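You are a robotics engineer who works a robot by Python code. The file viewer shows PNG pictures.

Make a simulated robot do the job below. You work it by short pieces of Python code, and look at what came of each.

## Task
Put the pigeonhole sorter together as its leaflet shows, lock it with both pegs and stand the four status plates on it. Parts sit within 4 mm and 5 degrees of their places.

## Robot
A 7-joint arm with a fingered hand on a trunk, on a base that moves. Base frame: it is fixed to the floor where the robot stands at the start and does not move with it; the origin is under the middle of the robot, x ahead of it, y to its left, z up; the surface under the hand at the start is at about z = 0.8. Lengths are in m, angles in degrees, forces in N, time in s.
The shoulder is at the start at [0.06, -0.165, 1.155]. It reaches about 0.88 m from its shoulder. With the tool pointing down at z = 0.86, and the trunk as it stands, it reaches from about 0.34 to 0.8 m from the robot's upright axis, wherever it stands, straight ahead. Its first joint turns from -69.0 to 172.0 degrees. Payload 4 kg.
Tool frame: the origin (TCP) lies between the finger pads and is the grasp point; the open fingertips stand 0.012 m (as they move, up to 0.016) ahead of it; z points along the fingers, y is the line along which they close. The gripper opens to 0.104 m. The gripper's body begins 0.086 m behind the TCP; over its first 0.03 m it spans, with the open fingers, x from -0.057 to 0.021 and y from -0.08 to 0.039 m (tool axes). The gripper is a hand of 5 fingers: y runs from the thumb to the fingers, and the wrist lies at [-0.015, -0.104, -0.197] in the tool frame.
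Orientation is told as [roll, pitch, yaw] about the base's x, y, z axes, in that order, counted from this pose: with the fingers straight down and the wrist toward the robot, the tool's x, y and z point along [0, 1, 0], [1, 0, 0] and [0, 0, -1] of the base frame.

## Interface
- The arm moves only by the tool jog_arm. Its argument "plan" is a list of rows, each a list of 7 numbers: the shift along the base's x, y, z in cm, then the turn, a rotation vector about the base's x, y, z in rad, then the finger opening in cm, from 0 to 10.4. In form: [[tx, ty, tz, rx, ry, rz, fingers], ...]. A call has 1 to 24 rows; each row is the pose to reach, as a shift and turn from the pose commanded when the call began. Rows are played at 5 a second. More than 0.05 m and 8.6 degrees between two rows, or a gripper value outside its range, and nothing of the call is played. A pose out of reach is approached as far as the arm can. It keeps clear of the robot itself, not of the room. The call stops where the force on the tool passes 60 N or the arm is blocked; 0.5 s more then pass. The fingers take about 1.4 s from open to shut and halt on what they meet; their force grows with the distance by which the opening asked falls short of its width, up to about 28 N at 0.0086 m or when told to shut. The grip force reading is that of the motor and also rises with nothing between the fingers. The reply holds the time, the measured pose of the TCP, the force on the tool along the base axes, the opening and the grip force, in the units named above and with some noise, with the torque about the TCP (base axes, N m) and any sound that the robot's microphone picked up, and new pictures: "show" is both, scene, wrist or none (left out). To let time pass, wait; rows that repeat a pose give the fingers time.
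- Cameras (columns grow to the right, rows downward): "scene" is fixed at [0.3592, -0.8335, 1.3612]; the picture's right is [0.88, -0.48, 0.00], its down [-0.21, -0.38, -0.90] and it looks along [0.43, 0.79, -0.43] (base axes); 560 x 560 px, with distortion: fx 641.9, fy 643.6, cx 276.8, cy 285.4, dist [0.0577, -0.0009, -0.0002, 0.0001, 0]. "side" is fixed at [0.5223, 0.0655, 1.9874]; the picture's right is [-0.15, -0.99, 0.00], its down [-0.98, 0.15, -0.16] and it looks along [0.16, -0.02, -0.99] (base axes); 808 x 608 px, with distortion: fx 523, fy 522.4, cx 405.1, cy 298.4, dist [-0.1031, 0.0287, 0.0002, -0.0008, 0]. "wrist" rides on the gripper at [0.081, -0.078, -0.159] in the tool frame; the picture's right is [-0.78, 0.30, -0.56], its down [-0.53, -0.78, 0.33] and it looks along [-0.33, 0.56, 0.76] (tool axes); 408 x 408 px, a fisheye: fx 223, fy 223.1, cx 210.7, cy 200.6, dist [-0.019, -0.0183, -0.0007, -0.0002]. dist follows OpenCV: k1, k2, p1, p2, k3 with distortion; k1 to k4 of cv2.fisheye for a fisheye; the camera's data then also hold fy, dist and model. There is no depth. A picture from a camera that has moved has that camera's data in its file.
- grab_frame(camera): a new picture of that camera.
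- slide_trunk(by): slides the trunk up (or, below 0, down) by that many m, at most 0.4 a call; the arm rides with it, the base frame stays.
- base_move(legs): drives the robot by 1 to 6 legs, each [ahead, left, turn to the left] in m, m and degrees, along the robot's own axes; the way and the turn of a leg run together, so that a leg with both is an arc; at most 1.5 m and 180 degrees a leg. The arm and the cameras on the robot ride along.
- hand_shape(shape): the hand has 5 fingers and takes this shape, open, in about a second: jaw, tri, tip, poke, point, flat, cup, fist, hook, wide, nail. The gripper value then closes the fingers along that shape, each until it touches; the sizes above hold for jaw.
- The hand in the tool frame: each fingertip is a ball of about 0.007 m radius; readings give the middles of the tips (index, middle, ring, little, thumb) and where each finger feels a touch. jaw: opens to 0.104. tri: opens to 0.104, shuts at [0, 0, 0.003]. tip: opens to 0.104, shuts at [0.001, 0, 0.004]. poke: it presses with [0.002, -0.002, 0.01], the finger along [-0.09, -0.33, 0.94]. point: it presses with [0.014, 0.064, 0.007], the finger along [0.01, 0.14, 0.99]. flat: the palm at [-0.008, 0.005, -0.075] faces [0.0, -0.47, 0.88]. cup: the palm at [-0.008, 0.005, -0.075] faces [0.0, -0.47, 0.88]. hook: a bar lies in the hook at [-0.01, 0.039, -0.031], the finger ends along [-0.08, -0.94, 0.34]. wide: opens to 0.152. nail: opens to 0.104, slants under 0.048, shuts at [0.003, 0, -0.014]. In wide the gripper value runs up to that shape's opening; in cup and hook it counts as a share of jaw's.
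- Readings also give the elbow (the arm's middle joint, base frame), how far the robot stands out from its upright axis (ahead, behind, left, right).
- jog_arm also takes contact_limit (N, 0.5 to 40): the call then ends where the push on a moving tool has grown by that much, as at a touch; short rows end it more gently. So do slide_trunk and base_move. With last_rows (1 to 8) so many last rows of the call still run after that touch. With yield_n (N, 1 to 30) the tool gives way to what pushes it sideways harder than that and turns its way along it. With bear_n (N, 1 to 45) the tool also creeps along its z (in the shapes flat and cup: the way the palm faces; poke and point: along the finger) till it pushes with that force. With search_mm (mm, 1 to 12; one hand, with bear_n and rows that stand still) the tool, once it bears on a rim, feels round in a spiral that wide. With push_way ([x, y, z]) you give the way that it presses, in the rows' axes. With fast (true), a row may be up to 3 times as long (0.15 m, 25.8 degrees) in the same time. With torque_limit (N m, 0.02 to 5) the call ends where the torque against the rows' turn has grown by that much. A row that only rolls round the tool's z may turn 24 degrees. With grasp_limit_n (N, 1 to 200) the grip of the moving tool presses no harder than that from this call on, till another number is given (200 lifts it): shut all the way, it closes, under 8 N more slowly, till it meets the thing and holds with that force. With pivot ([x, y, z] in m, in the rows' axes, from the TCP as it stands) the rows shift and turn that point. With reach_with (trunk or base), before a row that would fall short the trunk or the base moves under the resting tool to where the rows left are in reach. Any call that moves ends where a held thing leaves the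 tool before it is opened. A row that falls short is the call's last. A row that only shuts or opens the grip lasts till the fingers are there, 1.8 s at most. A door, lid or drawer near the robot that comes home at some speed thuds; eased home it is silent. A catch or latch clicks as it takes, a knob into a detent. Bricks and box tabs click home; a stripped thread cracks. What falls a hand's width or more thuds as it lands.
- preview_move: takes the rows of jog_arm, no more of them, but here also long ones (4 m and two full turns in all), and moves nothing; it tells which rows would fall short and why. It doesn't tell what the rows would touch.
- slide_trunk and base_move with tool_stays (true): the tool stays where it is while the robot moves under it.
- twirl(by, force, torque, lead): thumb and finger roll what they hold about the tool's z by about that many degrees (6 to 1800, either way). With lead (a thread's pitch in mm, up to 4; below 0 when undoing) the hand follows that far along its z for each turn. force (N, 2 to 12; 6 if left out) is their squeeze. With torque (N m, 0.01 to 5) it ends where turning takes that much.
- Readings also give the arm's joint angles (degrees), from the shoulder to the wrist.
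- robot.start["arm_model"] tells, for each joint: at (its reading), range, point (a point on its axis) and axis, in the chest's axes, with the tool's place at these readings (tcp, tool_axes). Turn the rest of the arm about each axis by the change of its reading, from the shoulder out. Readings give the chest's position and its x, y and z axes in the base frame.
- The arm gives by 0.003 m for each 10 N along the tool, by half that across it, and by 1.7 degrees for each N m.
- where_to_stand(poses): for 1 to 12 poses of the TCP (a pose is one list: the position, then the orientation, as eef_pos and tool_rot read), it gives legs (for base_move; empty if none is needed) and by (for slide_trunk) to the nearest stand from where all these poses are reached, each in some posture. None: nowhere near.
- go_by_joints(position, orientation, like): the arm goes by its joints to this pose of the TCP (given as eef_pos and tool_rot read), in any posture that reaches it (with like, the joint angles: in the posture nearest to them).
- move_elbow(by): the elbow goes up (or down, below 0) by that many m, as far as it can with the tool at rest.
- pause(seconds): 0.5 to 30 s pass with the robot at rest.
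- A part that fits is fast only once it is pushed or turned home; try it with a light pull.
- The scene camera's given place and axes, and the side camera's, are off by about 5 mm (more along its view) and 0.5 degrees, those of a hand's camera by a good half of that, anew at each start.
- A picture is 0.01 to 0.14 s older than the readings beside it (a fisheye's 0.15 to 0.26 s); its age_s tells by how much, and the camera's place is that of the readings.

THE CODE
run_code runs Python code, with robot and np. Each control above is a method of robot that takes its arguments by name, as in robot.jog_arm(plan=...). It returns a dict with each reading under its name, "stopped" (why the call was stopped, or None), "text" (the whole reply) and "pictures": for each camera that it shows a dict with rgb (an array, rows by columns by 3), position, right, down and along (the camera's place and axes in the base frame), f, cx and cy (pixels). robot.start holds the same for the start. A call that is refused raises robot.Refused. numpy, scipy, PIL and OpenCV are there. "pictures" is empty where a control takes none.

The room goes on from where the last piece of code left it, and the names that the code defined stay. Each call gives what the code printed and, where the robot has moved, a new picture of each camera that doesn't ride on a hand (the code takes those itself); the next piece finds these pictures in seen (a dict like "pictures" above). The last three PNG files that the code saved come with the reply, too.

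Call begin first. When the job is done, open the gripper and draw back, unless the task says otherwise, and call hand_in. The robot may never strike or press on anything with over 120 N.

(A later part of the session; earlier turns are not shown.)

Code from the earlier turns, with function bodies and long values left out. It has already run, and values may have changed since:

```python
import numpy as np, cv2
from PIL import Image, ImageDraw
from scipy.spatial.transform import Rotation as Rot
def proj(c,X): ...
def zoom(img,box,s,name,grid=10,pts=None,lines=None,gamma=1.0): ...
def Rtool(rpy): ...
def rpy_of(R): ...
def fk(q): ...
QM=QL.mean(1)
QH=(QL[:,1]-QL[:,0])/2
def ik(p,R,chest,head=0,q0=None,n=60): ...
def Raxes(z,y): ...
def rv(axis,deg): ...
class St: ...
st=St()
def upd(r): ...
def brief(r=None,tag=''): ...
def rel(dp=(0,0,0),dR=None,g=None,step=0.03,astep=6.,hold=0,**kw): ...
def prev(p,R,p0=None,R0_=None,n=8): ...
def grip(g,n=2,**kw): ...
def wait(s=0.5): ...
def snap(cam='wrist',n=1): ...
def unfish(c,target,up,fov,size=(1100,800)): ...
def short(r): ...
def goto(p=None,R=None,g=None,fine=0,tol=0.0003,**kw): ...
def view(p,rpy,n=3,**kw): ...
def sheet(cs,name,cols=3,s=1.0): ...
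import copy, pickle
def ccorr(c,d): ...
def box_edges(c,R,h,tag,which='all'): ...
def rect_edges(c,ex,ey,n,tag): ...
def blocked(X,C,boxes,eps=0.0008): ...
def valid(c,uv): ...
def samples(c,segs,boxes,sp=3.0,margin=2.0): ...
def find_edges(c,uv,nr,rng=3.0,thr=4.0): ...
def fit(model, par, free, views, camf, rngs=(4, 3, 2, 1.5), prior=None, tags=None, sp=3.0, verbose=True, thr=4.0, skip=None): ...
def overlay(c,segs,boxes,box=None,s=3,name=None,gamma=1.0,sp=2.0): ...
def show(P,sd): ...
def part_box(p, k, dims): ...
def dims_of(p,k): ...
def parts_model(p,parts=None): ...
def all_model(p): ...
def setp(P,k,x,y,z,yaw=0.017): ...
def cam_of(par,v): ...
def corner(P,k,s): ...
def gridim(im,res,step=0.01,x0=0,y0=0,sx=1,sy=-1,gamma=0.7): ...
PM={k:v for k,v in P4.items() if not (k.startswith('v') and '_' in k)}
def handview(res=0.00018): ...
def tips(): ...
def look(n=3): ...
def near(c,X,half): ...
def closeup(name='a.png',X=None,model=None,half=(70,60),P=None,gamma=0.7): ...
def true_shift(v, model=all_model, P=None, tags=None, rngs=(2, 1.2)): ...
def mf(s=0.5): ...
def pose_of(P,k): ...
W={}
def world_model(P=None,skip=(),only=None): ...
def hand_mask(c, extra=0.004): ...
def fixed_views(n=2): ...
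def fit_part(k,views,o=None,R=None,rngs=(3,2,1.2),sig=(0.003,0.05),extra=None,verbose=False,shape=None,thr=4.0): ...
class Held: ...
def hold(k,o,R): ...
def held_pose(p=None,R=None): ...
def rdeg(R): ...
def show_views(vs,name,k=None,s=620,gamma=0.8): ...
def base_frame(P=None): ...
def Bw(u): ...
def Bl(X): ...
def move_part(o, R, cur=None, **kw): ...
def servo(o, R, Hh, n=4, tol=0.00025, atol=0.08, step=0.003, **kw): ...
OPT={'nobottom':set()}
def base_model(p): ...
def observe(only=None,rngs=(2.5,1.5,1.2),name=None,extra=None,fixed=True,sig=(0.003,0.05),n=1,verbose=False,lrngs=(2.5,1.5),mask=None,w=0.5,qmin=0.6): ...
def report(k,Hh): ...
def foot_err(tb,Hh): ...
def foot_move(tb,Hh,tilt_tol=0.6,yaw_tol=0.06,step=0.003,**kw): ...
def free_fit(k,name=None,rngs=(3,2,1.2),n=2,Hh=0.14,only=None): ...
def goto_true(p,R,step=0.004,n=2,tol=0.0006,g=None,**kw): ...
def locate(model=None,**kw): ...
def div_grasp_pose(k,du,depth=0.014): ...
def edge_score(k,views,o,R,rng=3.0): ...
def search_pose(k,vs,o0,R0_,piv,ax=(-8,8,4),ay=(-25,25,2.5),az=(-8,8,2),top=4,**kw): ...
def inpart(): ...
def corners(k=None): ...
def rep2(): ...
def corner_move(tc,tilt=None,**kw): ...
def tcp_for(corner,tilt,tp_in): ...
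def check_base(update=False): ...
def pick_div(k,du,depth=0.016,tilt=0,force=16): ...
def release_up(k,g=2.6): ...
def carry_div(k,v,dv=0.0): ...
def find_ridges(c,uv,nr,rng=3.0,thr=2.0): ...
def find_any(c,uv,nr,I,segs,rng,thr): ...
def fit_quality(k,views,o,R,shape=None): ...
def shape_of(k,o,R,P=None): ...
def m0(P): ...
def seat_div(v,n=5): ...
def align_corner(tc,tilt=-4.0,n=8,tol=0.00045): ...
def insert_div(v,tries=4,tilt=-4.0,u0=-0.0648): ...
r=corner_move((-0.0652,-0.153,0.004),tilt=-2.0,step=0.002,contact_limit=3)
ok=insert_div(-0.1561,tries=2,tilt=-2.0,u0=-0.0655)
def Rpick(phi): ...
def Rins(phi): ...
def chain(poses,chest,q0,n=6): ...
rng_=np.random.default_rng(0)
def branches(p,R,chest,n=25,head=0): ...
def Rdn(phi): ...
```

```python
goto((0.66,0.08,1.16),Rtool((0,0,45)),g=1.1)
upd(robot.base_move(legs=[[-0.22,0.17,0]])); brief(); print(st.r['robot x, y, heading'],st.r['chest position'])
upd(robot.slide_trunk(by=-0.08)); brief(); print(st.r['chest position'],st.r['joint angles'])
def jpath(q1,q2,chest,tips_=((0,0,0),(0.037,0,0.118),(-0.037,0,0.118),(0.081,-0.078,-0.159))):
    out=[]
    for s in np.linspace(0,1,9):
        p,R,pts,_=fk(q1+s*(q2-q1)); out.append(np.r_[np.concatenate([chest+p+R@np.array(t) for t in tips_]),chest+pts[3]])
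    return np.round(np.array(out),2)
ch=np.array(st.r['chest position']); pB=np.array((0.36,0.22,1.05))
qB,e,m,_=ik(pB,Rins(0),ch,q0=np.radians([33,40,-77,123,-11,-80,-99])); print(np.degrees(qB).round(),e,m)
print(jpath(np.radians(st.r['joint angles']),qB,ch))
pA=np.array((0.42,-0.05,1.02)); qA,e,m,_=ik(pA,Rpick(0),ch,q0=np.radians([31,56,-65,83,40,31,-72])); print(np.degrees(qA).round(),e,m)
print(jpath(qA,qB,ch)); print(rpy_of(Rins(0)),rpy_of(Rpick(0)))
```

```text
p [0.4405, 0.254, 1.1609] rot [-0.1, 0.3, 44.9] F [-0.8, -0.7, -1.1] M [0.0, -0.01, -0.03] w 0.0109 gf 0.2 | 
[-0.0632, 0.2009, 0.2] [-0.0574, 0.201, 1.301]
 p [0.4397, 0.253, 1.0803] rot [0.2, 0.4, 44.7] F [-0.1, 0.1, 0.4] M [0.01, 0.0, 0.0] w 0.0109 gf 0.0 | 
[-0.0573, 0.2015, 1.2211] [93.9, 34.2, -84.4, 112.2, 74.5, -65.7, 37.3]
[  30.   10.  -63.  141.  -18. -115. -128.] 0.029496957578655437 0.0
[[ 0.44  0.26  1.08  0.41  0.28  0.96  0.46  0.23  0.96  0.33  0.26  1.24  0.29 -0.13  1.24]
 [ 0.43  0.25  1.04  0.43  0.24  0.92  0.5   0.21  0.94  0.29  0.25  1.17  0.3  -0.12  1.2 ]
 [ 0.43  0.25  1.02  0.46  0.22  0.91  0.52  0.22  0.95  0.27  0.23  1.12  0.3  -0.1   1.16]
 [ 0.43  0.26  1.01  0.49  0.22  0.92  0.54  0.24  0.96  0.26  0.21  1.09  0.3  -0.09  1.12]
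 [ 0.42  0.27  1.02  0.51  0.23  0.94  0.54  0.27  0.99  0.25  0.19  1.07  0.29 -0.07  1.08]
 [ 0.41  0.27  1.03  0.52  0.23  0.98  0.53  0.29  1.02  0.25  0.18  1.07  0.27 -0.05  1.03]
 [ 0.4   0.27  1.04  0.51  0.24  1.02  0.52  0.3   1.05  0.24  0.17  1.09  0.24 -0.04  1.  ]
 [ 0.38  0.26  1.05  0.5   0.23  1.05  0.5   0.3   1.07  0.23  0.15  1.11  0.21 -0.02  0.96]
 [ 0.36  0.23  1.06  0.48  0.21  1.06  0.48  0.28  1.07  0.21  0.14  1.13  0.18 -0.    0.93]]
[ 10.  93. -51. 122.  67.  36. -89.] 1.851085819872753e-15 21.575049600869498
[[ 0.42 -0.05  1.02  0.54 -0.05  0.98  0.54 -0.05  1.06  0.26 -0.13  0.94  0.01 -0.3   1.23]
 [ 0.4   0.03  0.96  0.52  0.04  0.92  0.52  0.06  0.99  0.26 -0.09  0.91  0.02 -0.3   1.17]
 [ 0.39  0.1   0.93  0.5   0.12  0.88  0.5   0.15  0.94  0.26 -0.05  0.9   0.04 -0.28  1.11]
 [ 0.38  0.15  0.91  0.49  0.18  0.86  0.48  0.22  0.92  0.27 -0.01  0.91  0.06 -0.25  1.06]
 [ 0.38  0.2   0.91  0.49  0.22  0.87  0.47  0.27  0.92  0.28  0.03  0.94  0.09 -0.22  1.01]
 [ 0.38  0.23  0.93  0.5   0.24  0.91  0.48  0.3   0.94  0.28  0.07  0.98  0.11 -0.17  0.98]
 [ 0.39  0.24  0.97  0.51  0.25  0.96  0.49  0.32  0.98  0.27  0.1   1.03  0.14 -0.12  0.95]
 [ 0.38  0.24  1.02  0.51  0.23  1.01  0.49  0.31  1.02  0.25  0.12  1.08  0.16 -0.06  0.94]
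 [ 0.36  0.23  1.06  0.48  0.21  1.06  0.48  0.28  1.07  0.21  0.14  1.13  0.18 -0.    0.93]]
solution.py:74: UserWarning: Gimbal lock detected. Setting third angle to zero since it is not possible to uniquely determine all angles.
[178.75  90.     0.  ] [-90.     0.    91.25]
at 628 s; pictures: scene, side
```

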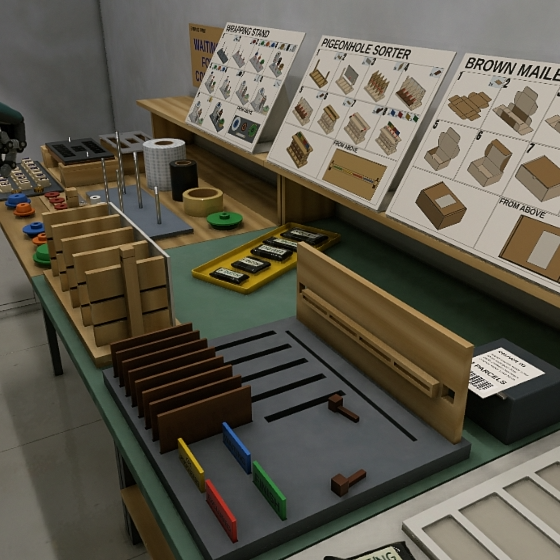

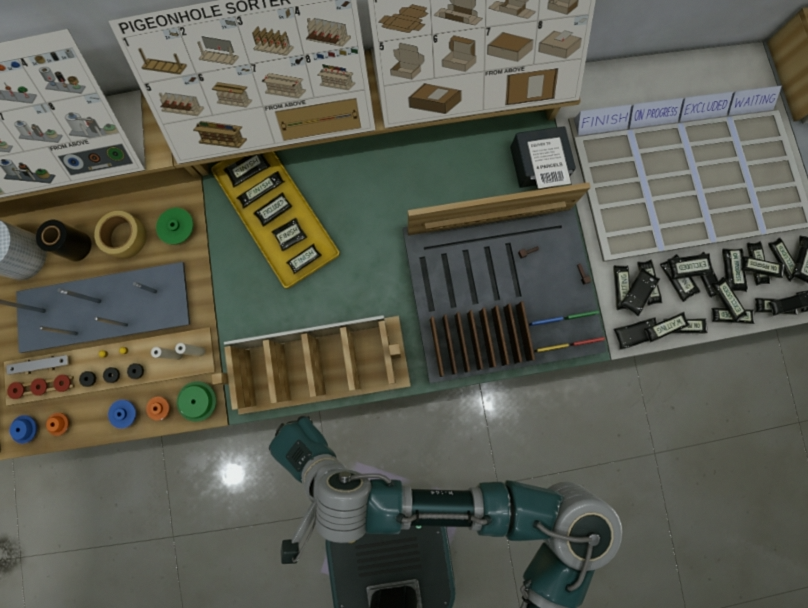

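```python
import warnings; warnings.filterwarnings('ignore')
for pA in [(0.43,-0.06,0.98),(0.43,-0.12,0.98),(0.47,-0.06,0.98)]:
    pA=np.array(pA)
    qA,e,m,_=ik(pA,Rpick(0),ch,q0=np.radians([31,56,-65,83,40,31,-72])); print(np.degrees(qA).round(),round(e,4),m)
    qB,e,m,_=ik(pA,Rins(0),ch,q0=np.radians([33,40,-77,123,-11,-80,-99])); print(np.degrees(qB).round(),round(e,4),m)
    print(jpath(qA,qB,ch)[::2])
for p in [(0.40,0.133,0.862),(0.40,0.367,0.862),(0.40,0.133,0.903),(0.40,0.25,0.903),(0.40,0.367,0.903),(0.53,0.367,0.903),(0.53,0.133,0.862)]:
    q,e,m,pts=ik(p,Rins(0),ch,q0=np.radians([33,40,-77,123,-11,-80,-99])); print(p,np.degrees(q).round(),round(e,4),round(m),pts[3].round(2))
print(prev((0.43,-0.06,1.0),Rins(0),n=16))
```

```text
[  8.  87. -51. 115.  60.  36. -86.] 0.0 28.70434463014192
[  35.   82.  -65.  136.   10.  -53. -100.] 0.0 7.8678321996564415
[[ 0.43 -0.06  0.98  0.55 -0.06  0.94  0.55 -0.06  1.02  0.27 -0.14  0.9   0.02 -0.3   1.19]
 [ 0.42 -0.02  0.94  0.53 -0.01  0.9   0.53  0.01  0.97  0.27 -0.14  0.91  0.02 -0.3   1.18]
 [ 0.41 -0.01  0.92  0.53 -0.01  0.88  0.52  0.04  0.93  0.27 -0.15  0.94  0.03 -0.3   1.18]
 [ 0.42 -0.03  0.93  0.54 -0.05  0.91  0.53  0.02  0.93  0.28 -0.15  1.    0.04 -0.3   1.18]
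 [ 0.43 -0.06  0.98  0.55 -0.09  0.98  0.55 -0.02  0.98  0.27 -0.14  1.06  0.05 -0.29  1.17]]
[ 13.  91. -57. 108.  53.  45. -74.] 0.0 36.463709472070924
[ 29.  91. -60. 131.   9. -40. -97.] 0.0 12.548318622587598
[[ 0.43 -0.12  0.98  0.55 -0.12  0.94  0.55 -0.12  1.02  0.27 -0.2   0.9   0.01 -0.3   1.21]
 [ 0.42 -0.09  0.95  0.54 -0.09  0.9   0.54 -0.06  0.97  0.27 -0.2   0.91  0.01 -0.3   1.22]
 [ 0.42 -0.08  0.93  0.54 -0.1   0.89  0.54 -0.04  0.94  0.27 -0.21  0.95  0.01 -0.3   1.22]
 [ 0.42 -0.1   0.94  0.54 -0.12  0.91  0.54 -0.05  0.94  0.28 -0.21  1.    0.01 -0.3   1.22]
 [ 0.43 -0.12  0.98  0.55 -0.15  0.98  0.55 -0.08  0.98  0.27 -0.2   1.06  0.01 -0.3   1.22]]
[ 15.  81. -51. 110.  53.  30. -77.] 0.0 34.26512524439195
[  43.   77.  -68.  130.   15.  -53. -105.] 0.0 14.414139416815889
[[ 0.47 -0.06  0.98  0.59 -0.06  0.94  0.59 -0.06  1.02  0.31 -0.14  0.9   0.03 -0.29  1.16]
 [ 0.47 -0.03  0.95  0.58 -0.03  0.91  0.58 -0.    0.98  0.31 -0.14  0.91  0.04 -0.29  1.16]
 [ 0.46 -0.02  0.94  0.58 -0.04  0.9   0.58  0.02  0.95  0.32 -0.15  0.95  0.05 -0.29  1.16]
 [ 0.47 -0.04  0.94  0.59 -0.06  0.92  0.58  0.01  0.95  0.32 -0.15  1.    0.06 -0.29  1.16]
 [ 0.47 -0.06  0.98  0.59 -0.09  0.98  0.59 -0.02  0.98  0.31 -0.14  1.06  0.07 -0.29  1.16]]
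(0.4, 0.133, 0.862) [  22.   40.  -72.  125.  -19.  -79. -101.] 0.0 19 [ 0.11 -0.16  0.97]
(0.4, 0.367, 0.862) [  22.   -2.  -75.   97.  -30.  -88. -108.] 0.0 21 [0.13 0.07 0.91]
(0.4, 0.133, 0.903) [  27.   40.  -72.  131.  -14.  -84. -103.] 0.0 13 [ 0.13 -0.17  0.98]
(0.4, 0.25, 0.903) [  22.   16.  -70.  119.  -23.  -92. -113.] 0.0 23 [ 0.13 -0.04  0.92]
(0.4, 0.367, 0.903) [  24.   -3.  -73.  102.  -28.  -94. -112.] 0.0 20 [0.14 0.08 0.92]
(0.53, 0.367, 0.903) [ 51.  -1. -83.  83.  -1. -83. -97.] 0.0 22 [0.27 0.06 1.01]
(0.53, 0.133, 0.862) [ 43.  36. -78. 105.  -3. -68. -99.] 0.0 39 [ 0.2  -0.14  1.01]
every row is in reach
fingertips at the last pose, as now bent (base frame): [[0.435, -0.069, 0.987], [0.435, -0.051, 0.987], [0.375, -0.037, 1.007], [0.368, -0.026, 1.008], [0.434, -0.06, 1.013]]
at 628 s; pictures: scene, side
```

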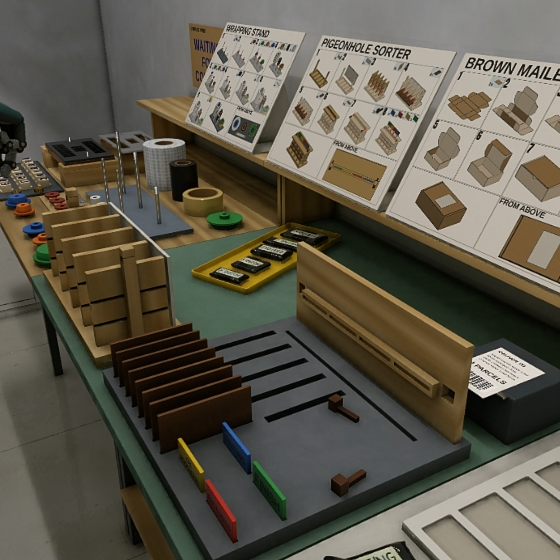

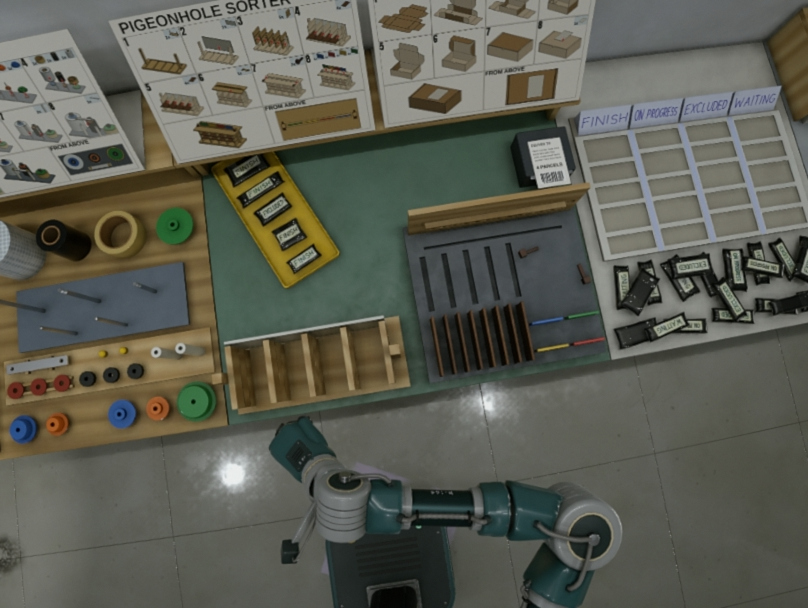

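```python
goto((0.43,-0.06,1.0),Rins(0),astep=5); print(st.r['joint angles'],st.r['elbow'])
goto((0.41,0.05,0.90),Rins(0)); print(st.r['joint angles'],st.r['elbow'])
FV=[]
for y in (0.133,0.25,0.367):
    goto((0.44,y,0.875),Rins(0)); print(st.r['joint angles'],st.r['elbow']); v=locate(n=3,rngs=(4,2.5,1.5,1.2)); FV.append(v); print(st.tp-st.p,rdeg(st.tR@st.R.T))
sg,bx=world_model()
sheet([overlay(cam_of(PM,v),sg,bx,box=(40,60,340,360),s=3) for v in (FV[0],FV[2])],'a.png',cols=2)
Image.fromarray(unfish(cam_of(PM,FV[1]),Bw((-0.066,0,0.06)),(0,0,1),80,(1400,800))).save('b.png')
```

```text
[102.5, 81.8, -129.3, 138.7, 13.0, -54.1, -93.4] [0.0688, -0.2961, 1.2166]
[76.6, 53.5, -123.8, 135.2, -4.8, -77.7, -70.6] [0.2042, -0.2223, 1.1428]
[71.7, 36.1, -117.5, 124.0, 1.2, -83.1, -69.1] [0.2687, -0.1485, 1.1062]
[ 0.0003 -0.0015  0.0022] [ 0.09  0.03 -0.05]
[68.8, 16.5, -112.4, 113.4, 7.5, -91.5, -68.7] [0.3051, -0.0411, 1.0768]
[-0.0001 -0.0015  0.0011] [0.08 0.02 0.02]
[64.2, -2.4, -106.5, 96.1, 11.3, -94.2, -72.8] [0.3018, 0.073, 1.0519]
[ 0.0003 -0.001   0.0009] [ 0.07  0.02 -0.04]
at 642 s; pictures: scene, side, a.png, b.png
```

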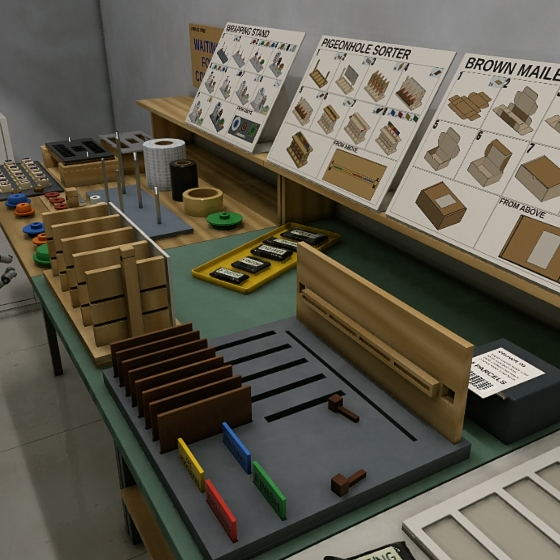

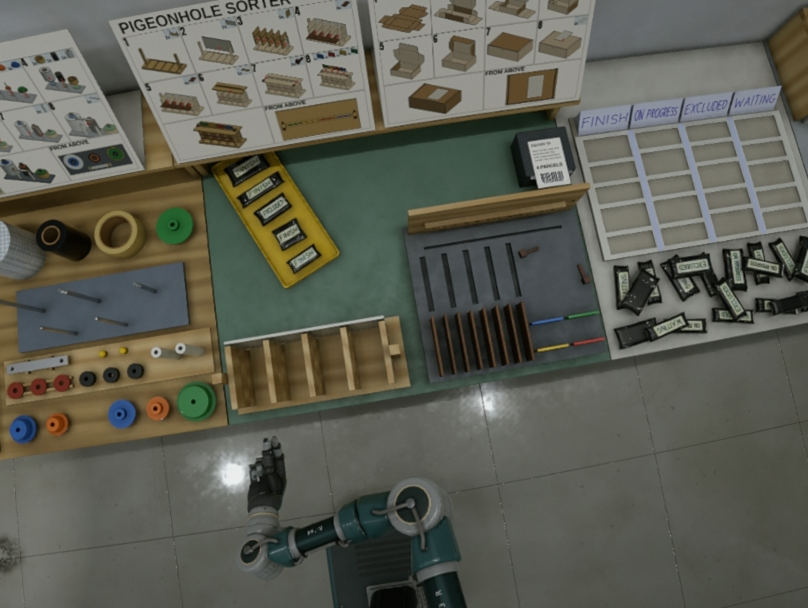

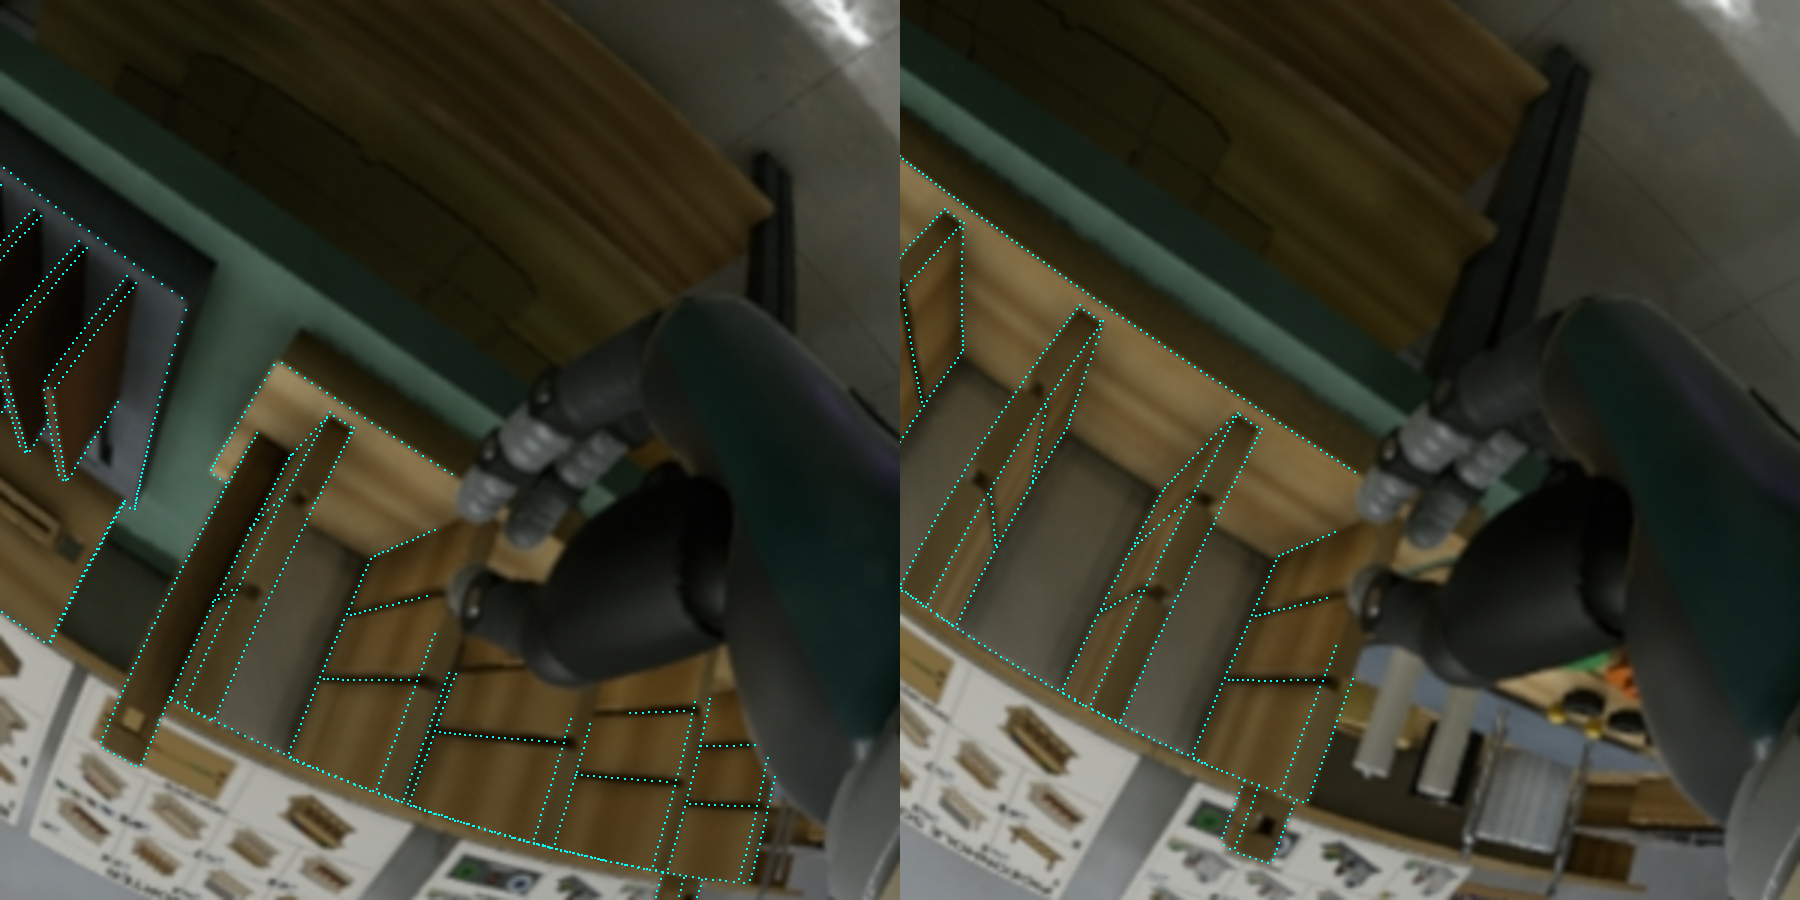

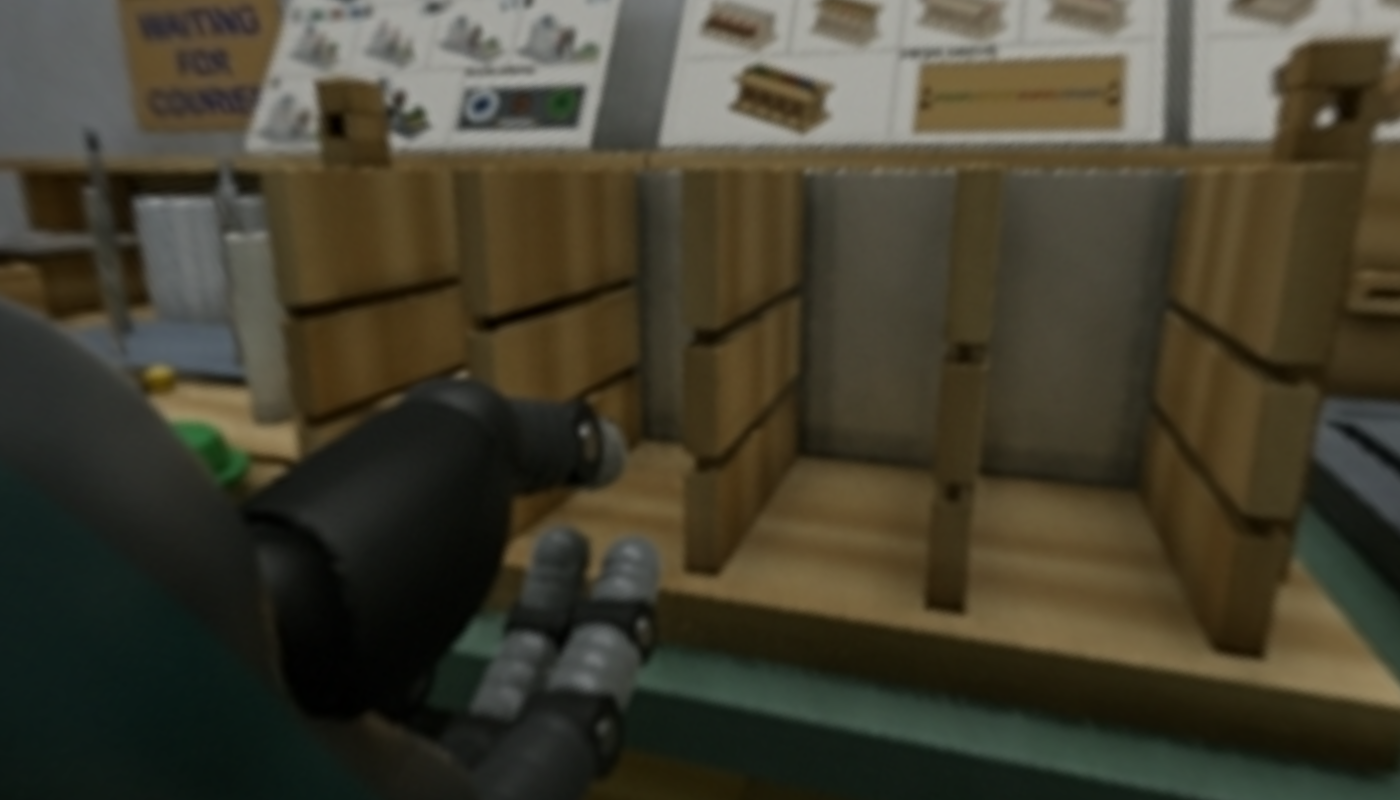

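```python
goto((0.41,0.05,0.90),Rins(0)); goto((0.44,-0.04,0.95),Rins(0)); print(st.r['joint angles'],st.r['elbow'])
print(prev((0.44,-0.04,0.93),Rpick(0),n=16))
```

```text
[86.9, 74.1, -120.6, 134.8, 4.7, -57.5, -85.2] [0.1084, -0.2835, 1.1863]
every row is in reach
fingertips at the last pose, as now bent (base frame): [[0.443, -0.025, 0.92], [0.443, -0.025, 0.938], [0.384, -0.047, 0.953], [0.377, -0.048, 0.964], [0.442, -0.051, 0.929]]
at 646 s; pictures: scene, side
```

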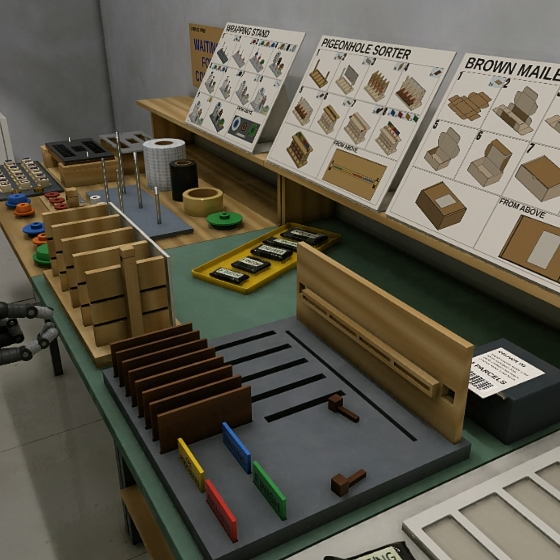

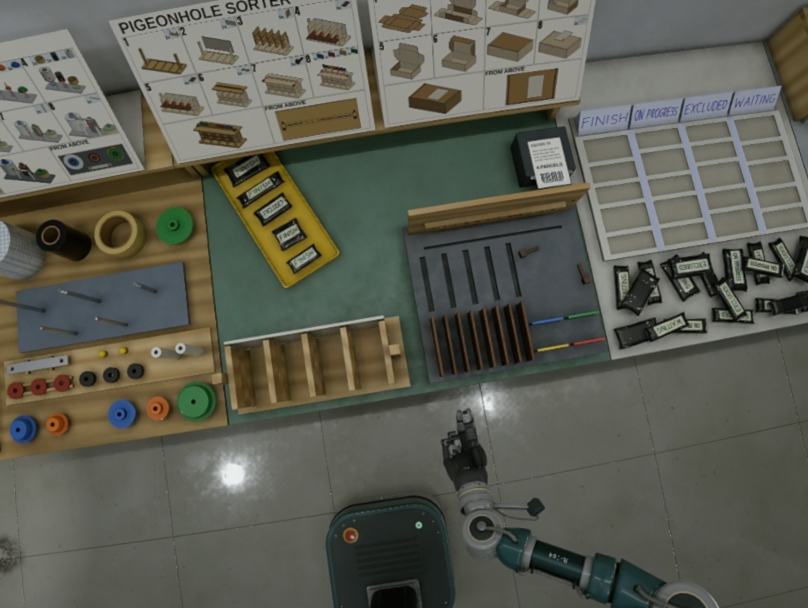

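```python
goto((0.44,-0.04,0.93),Rpick(0),astep=4); print(st.r['joint angles'],st.r['elbow'])
def shelf_grasp_pose(k,depth=0.010,dz=0.0335,dy=0.001):
    o,R=W[k]; return o+R@np.array([-PM['sL']/2+depth,dy,-dz])
p=shelf_grasp_pose('sh0'); print(p)
goto(p-[0.07,0.0015,0],Rpick(0)); print(st.r['joint angles'],st.r['elbow'])
goto(p-[0.03,0.0007,0],Rpick(0),step=0.01); v=locate(rngs=(4,2.5,1.5,1.2),n=2); print(st.tp-st.p,rdeg(st.tR@st.R.T),st.r['joint angles'],st.r['elbow'],st.r['fingertips'])
closeup(model=world_model(),half=(90,60));
```

```text
[60.1, 81.0, -108.4, 113.0, -110.3, -40.8, 83.6] [0.0573, -0.2947, 1.1574]
[ 0.5354 -0.0125  0.8479]
[52.8, 66.7, -108.4, 98.8, -107.5, -48.0, 80.4] [0.1174, -0.266, 1.1052]
[ 0.0011 -0.0014  0.0035] [ 0.02 -0.01 -0.01] [55.4, 62.8, -106.9, 92.8, -108.3, -45.3, 85.3] [0.139, -0.2545, 1.1] [[0.0089, 0.0132, 0.0044], [-0.0089, 0.0132, 0.0039], [-0.0243, -0.0075, -0.0547], [-0.0353, -0.0073, -0.0623], [0.0006, -0.0119, 0.0029]]
at 654 s; pictures: scene, side, a.png
```

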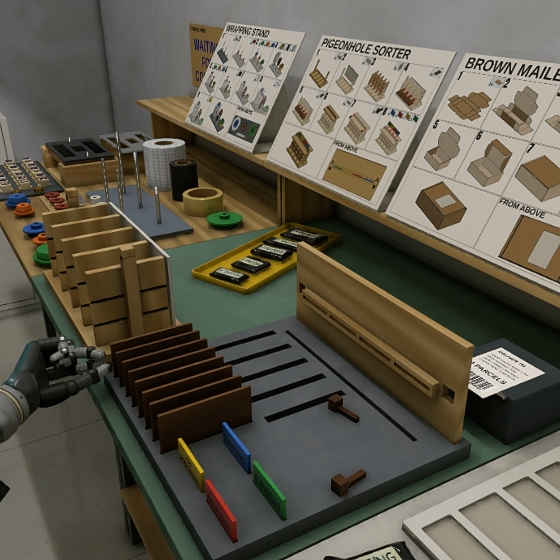

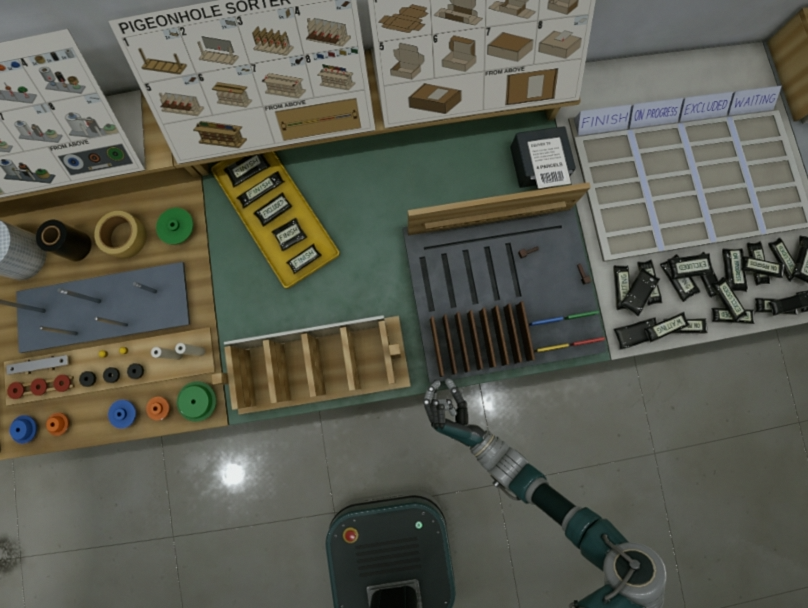

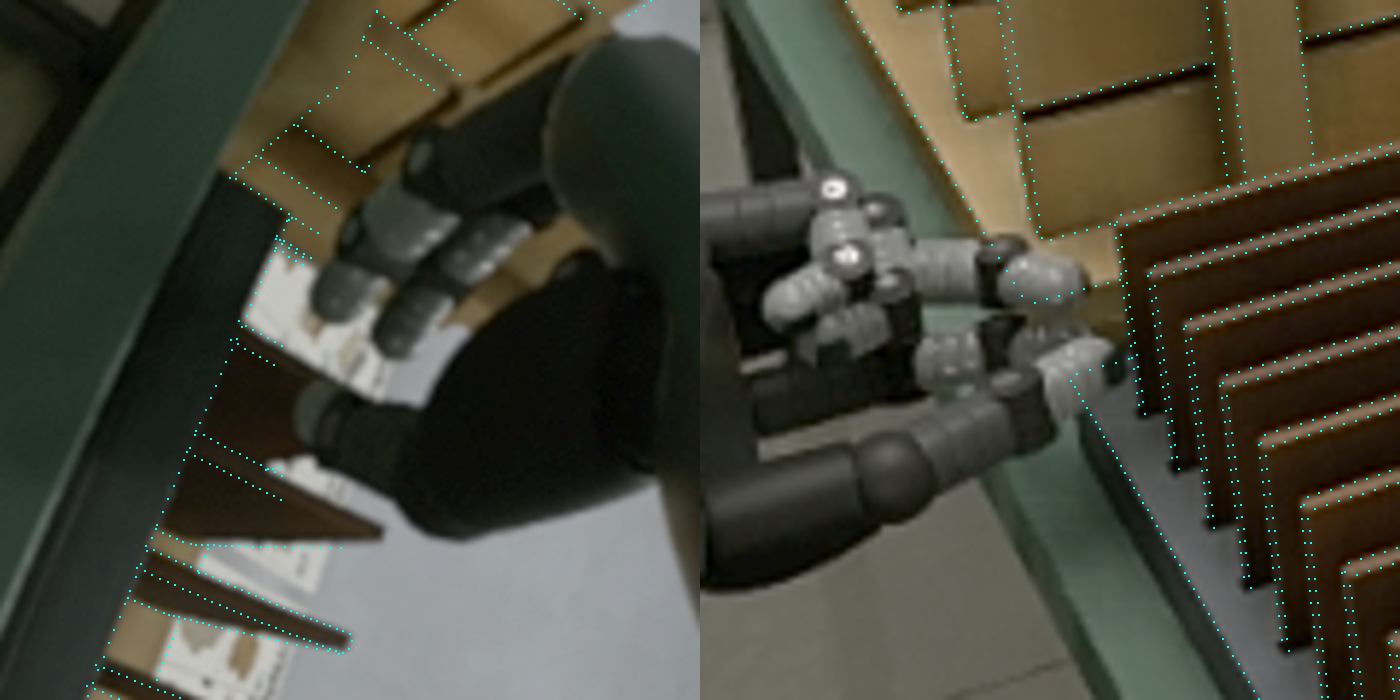

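```python
def tipview(name='a.png',half=(45,30,22)):
    ims=[]; ft=np.array(st.r['fingertips'])
    for cam,hf in zip(('wrist','scene','side'),half):
        s=snap(cam,3)
        c=cam_of({**PM,'al_t':0,'al_r':0},s); b=near(c,st.p,hf); sc=300/hf
        im=zoom(c,b,sc,None,grid=0,gamma=0.6); d=ImageDraw.Draw(im)
        for (p_,R_,col) in ((st.p,st.R,(255,0,0)),(st.tp,st.tR,(0,255,0))):
            if cam=='wrist' and col==(0,255,0): continue
            for t in ft[[0,1,4]]:
                X=p_+R_@t; u=proj(c,X)[0]; r=0.007/np.linalg.norm(X-c['position'])*c['f']*sc
                x,y=(u[0]-b[0]+.5)*sc,(u[1]-b[1]+.5)*sc; d.ellipse([x-r,y-r,x+r,y+r],outline=col)
        ims.append(im)
    sheet(ims,name)
tipview()
sg,bx=world_model(); overlay(cam_of(PM,v),sg,bx,box=(60,100,330,408),s=3.5,name='b.png',gamma=0.7);
```

```text
at 654 s; pictures: a.png, b.png
```

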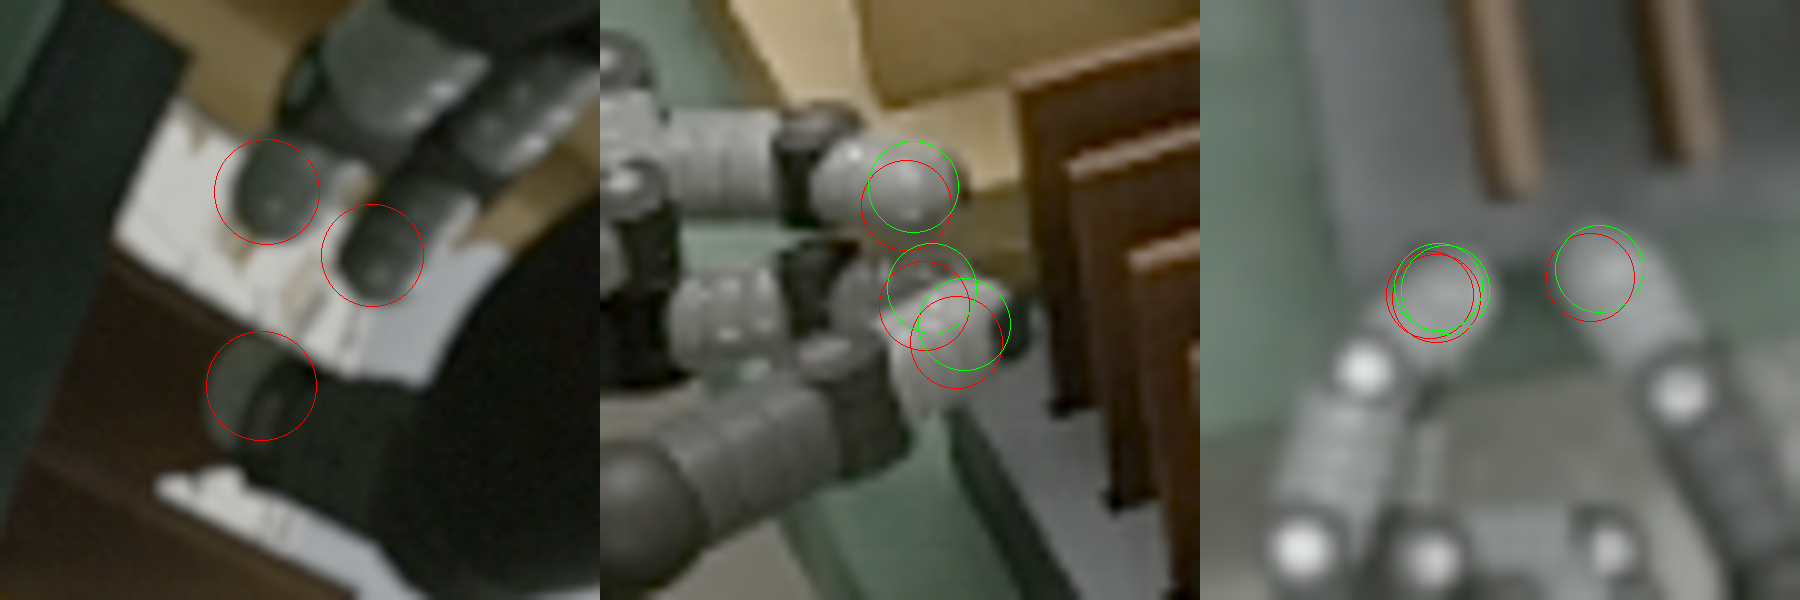

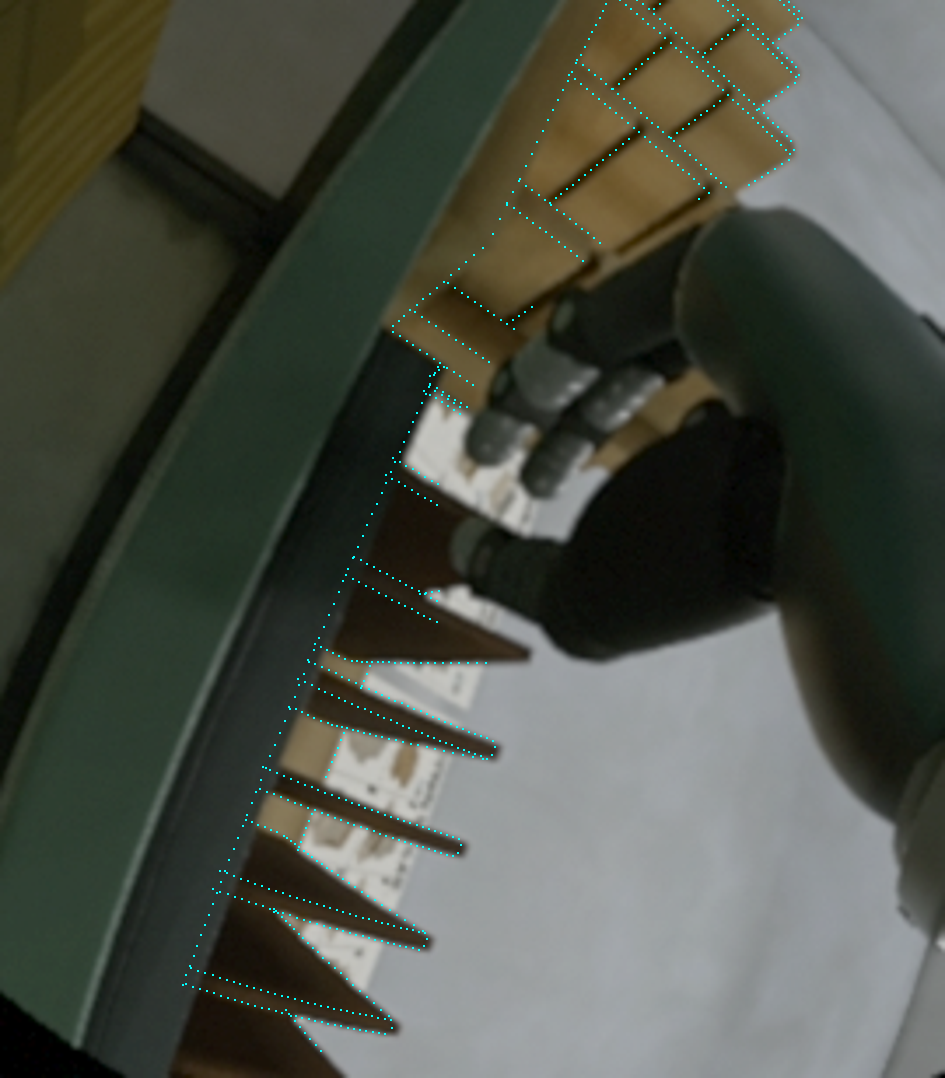

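```python
def locate_nr(**kw):
    def mdl(P):
        s,b=world_model(P); return [x for x in s if not x[4].startswith('rk')],b
    return locate(model=mdl,rngs=(4,2.5,1.5,1.2),**kw)
def approach_shelf(k):
    p=shelf_grasp_pose(k); ex=W[k][1][:,0]
    for i in range(3):
        locate_nr(); e=p-0.02*ex-st.tp
        if np.abs(e[1:]).max()<0.0007 and abs(e[0])<0.002: break
        rel(e,Rpick(0)@st.tR.T,step=0.003,hold=1)
    else: locate_nr()
    r=rel(p-st.tp,step=0.0015,contact_limit=2.5); locate_nr(); print('at',np.round((st.tp-p)*1000,1),r['stopped'],st.r['mean force'],np.array(st.r['fingertips'])[[0,1,4]].ravel())
    return np.abs(st.tp-p).max()<0.003
ok=approach_shelf('sh0'); tipview()
assert ok
grip(0.0,n=2,grasp_limit_n=10); brief(); hold('sh0',*W['sh0'])
rel((0,0,0.006),step=0.001); print(mf()); rel((0,0,0.016),step=0.002); print(mf())
closeup('b.png',X=st.p+[0.04,0,0],half=(110,70));
```

```text
at [-0.4 -0.4 -0.1] None [-0.1, -0.17, 0.28] [ 0.0089  0.0132  0.0044 -0.0089  0.0132  0.0039  0.0006 -0.0119  0.0029]
 p [0.5356, -0.0112, 0.8467] rot [-89.8, -0.2, 91.5] F [-0.7, 0.9, 0.2] M [0.02, 0.01, 0.03] w 0.0008 gf 10.2 | mean force: [-0.01, 0.02, 0.02] ; touch: [[0.0086, 0.0018, 0.0044], [-0.0096, 0.0032, 0.0039], -, -, [0.0002, -0.0012, 0.0035]] ; joints allow a turn about the tool's z of: [120.0, -30.0]
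[ 0.32  0.82 -0.41]
[-0.02  0.27 -0.6 ]
at 666 s; pictures: scene, side, a.png, b.png
```

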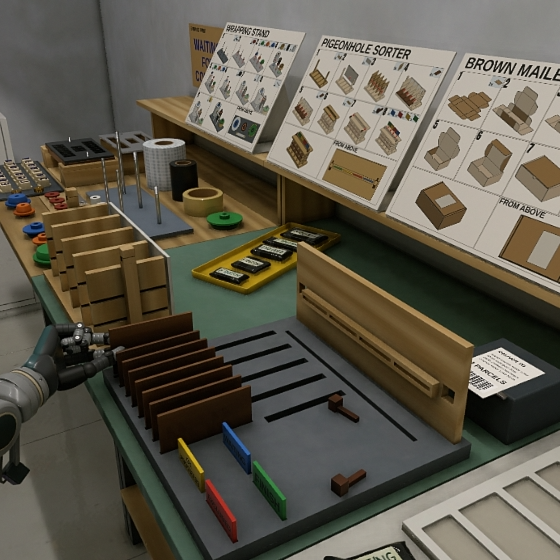

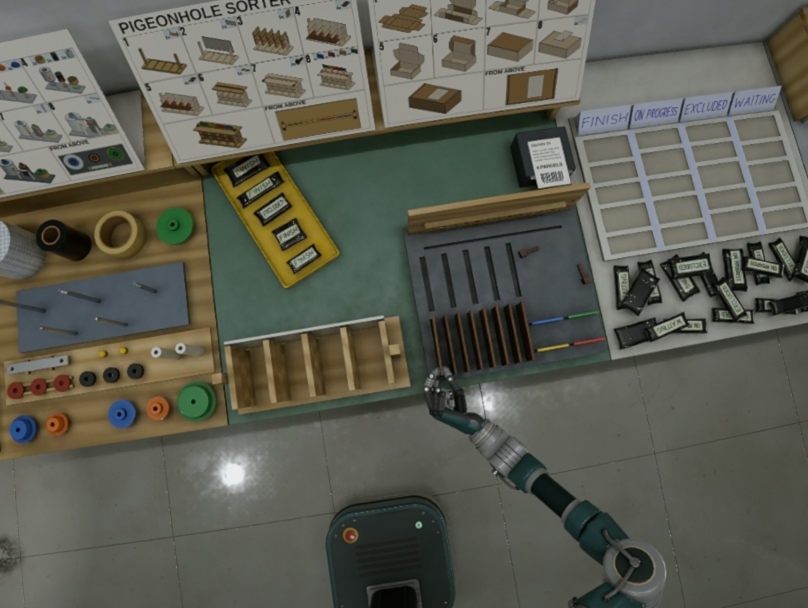

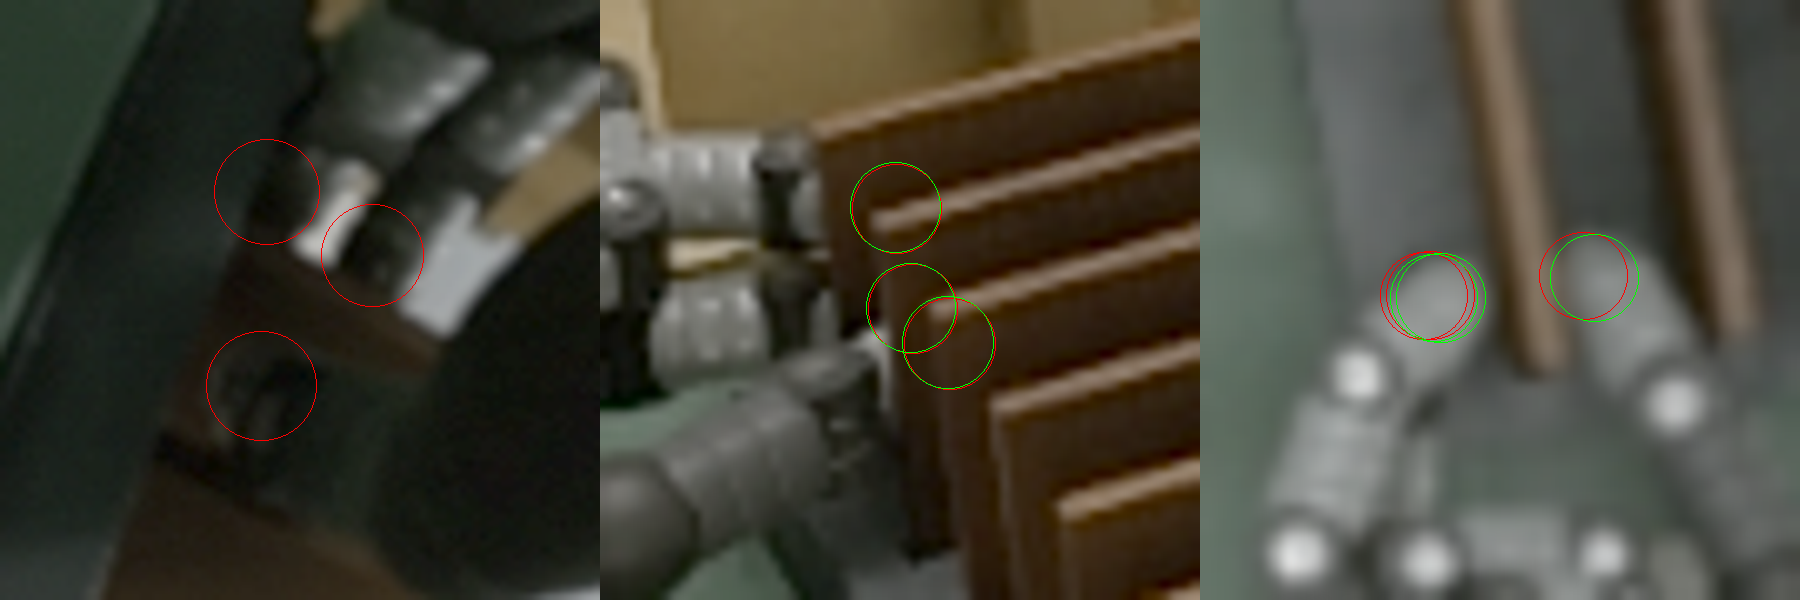

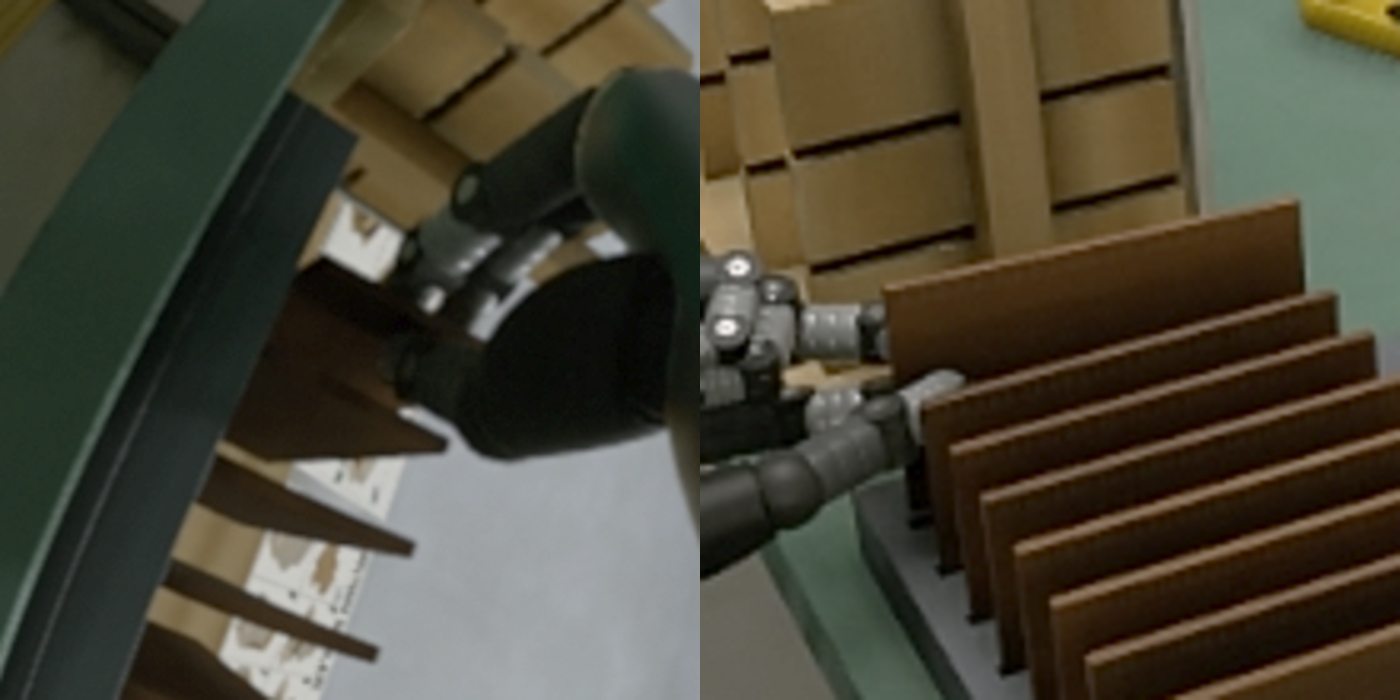

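```python
rel((0,0,0.085),step=0.01); rel((-0.06,-0.02,0),step=0.015)
OPT['nobottom'].discard('sh0'); PM['sW']=0.073
OBS=dict(only=['base','post','dv','sh','bk','tp','pl'],lrngs=(4,2.5,1.5,1.2))
for i in range(2):
    o,R=observe(rngs=(5,3,2,1.2),extra=['sW','sL'],name='a.png',n=3,verbose=True,**OBS); print(o,rdeg(R),inpart(),st.q,st.Q['sW'],st.Q['sL'],st.sd['sW'])
```

```text
med|res| per view [(67, 0.21), (124, 0.12), (42, 0.09)]
[ 0.5295 -0.032   0.9871] [-3.76  0.97  0.6 ] [-53.4   1.  -34.8] 0.6601941747572816 0.07180131735180474 0.1282195612981124 0.0003215489285603018
med|res| per view [(64, 0.23), (121, 0.12), (42, 0.13)]
[ 0.5297 -0.0321  0.9872] [-3.64  1.15  1.05] [-53.3   1.5 -34.8] 0.6683168316831684 0.07191702793984492 0.1283481203458588 0.00034554537957410354
at 671 s; pictures: scene, side, a.png
```

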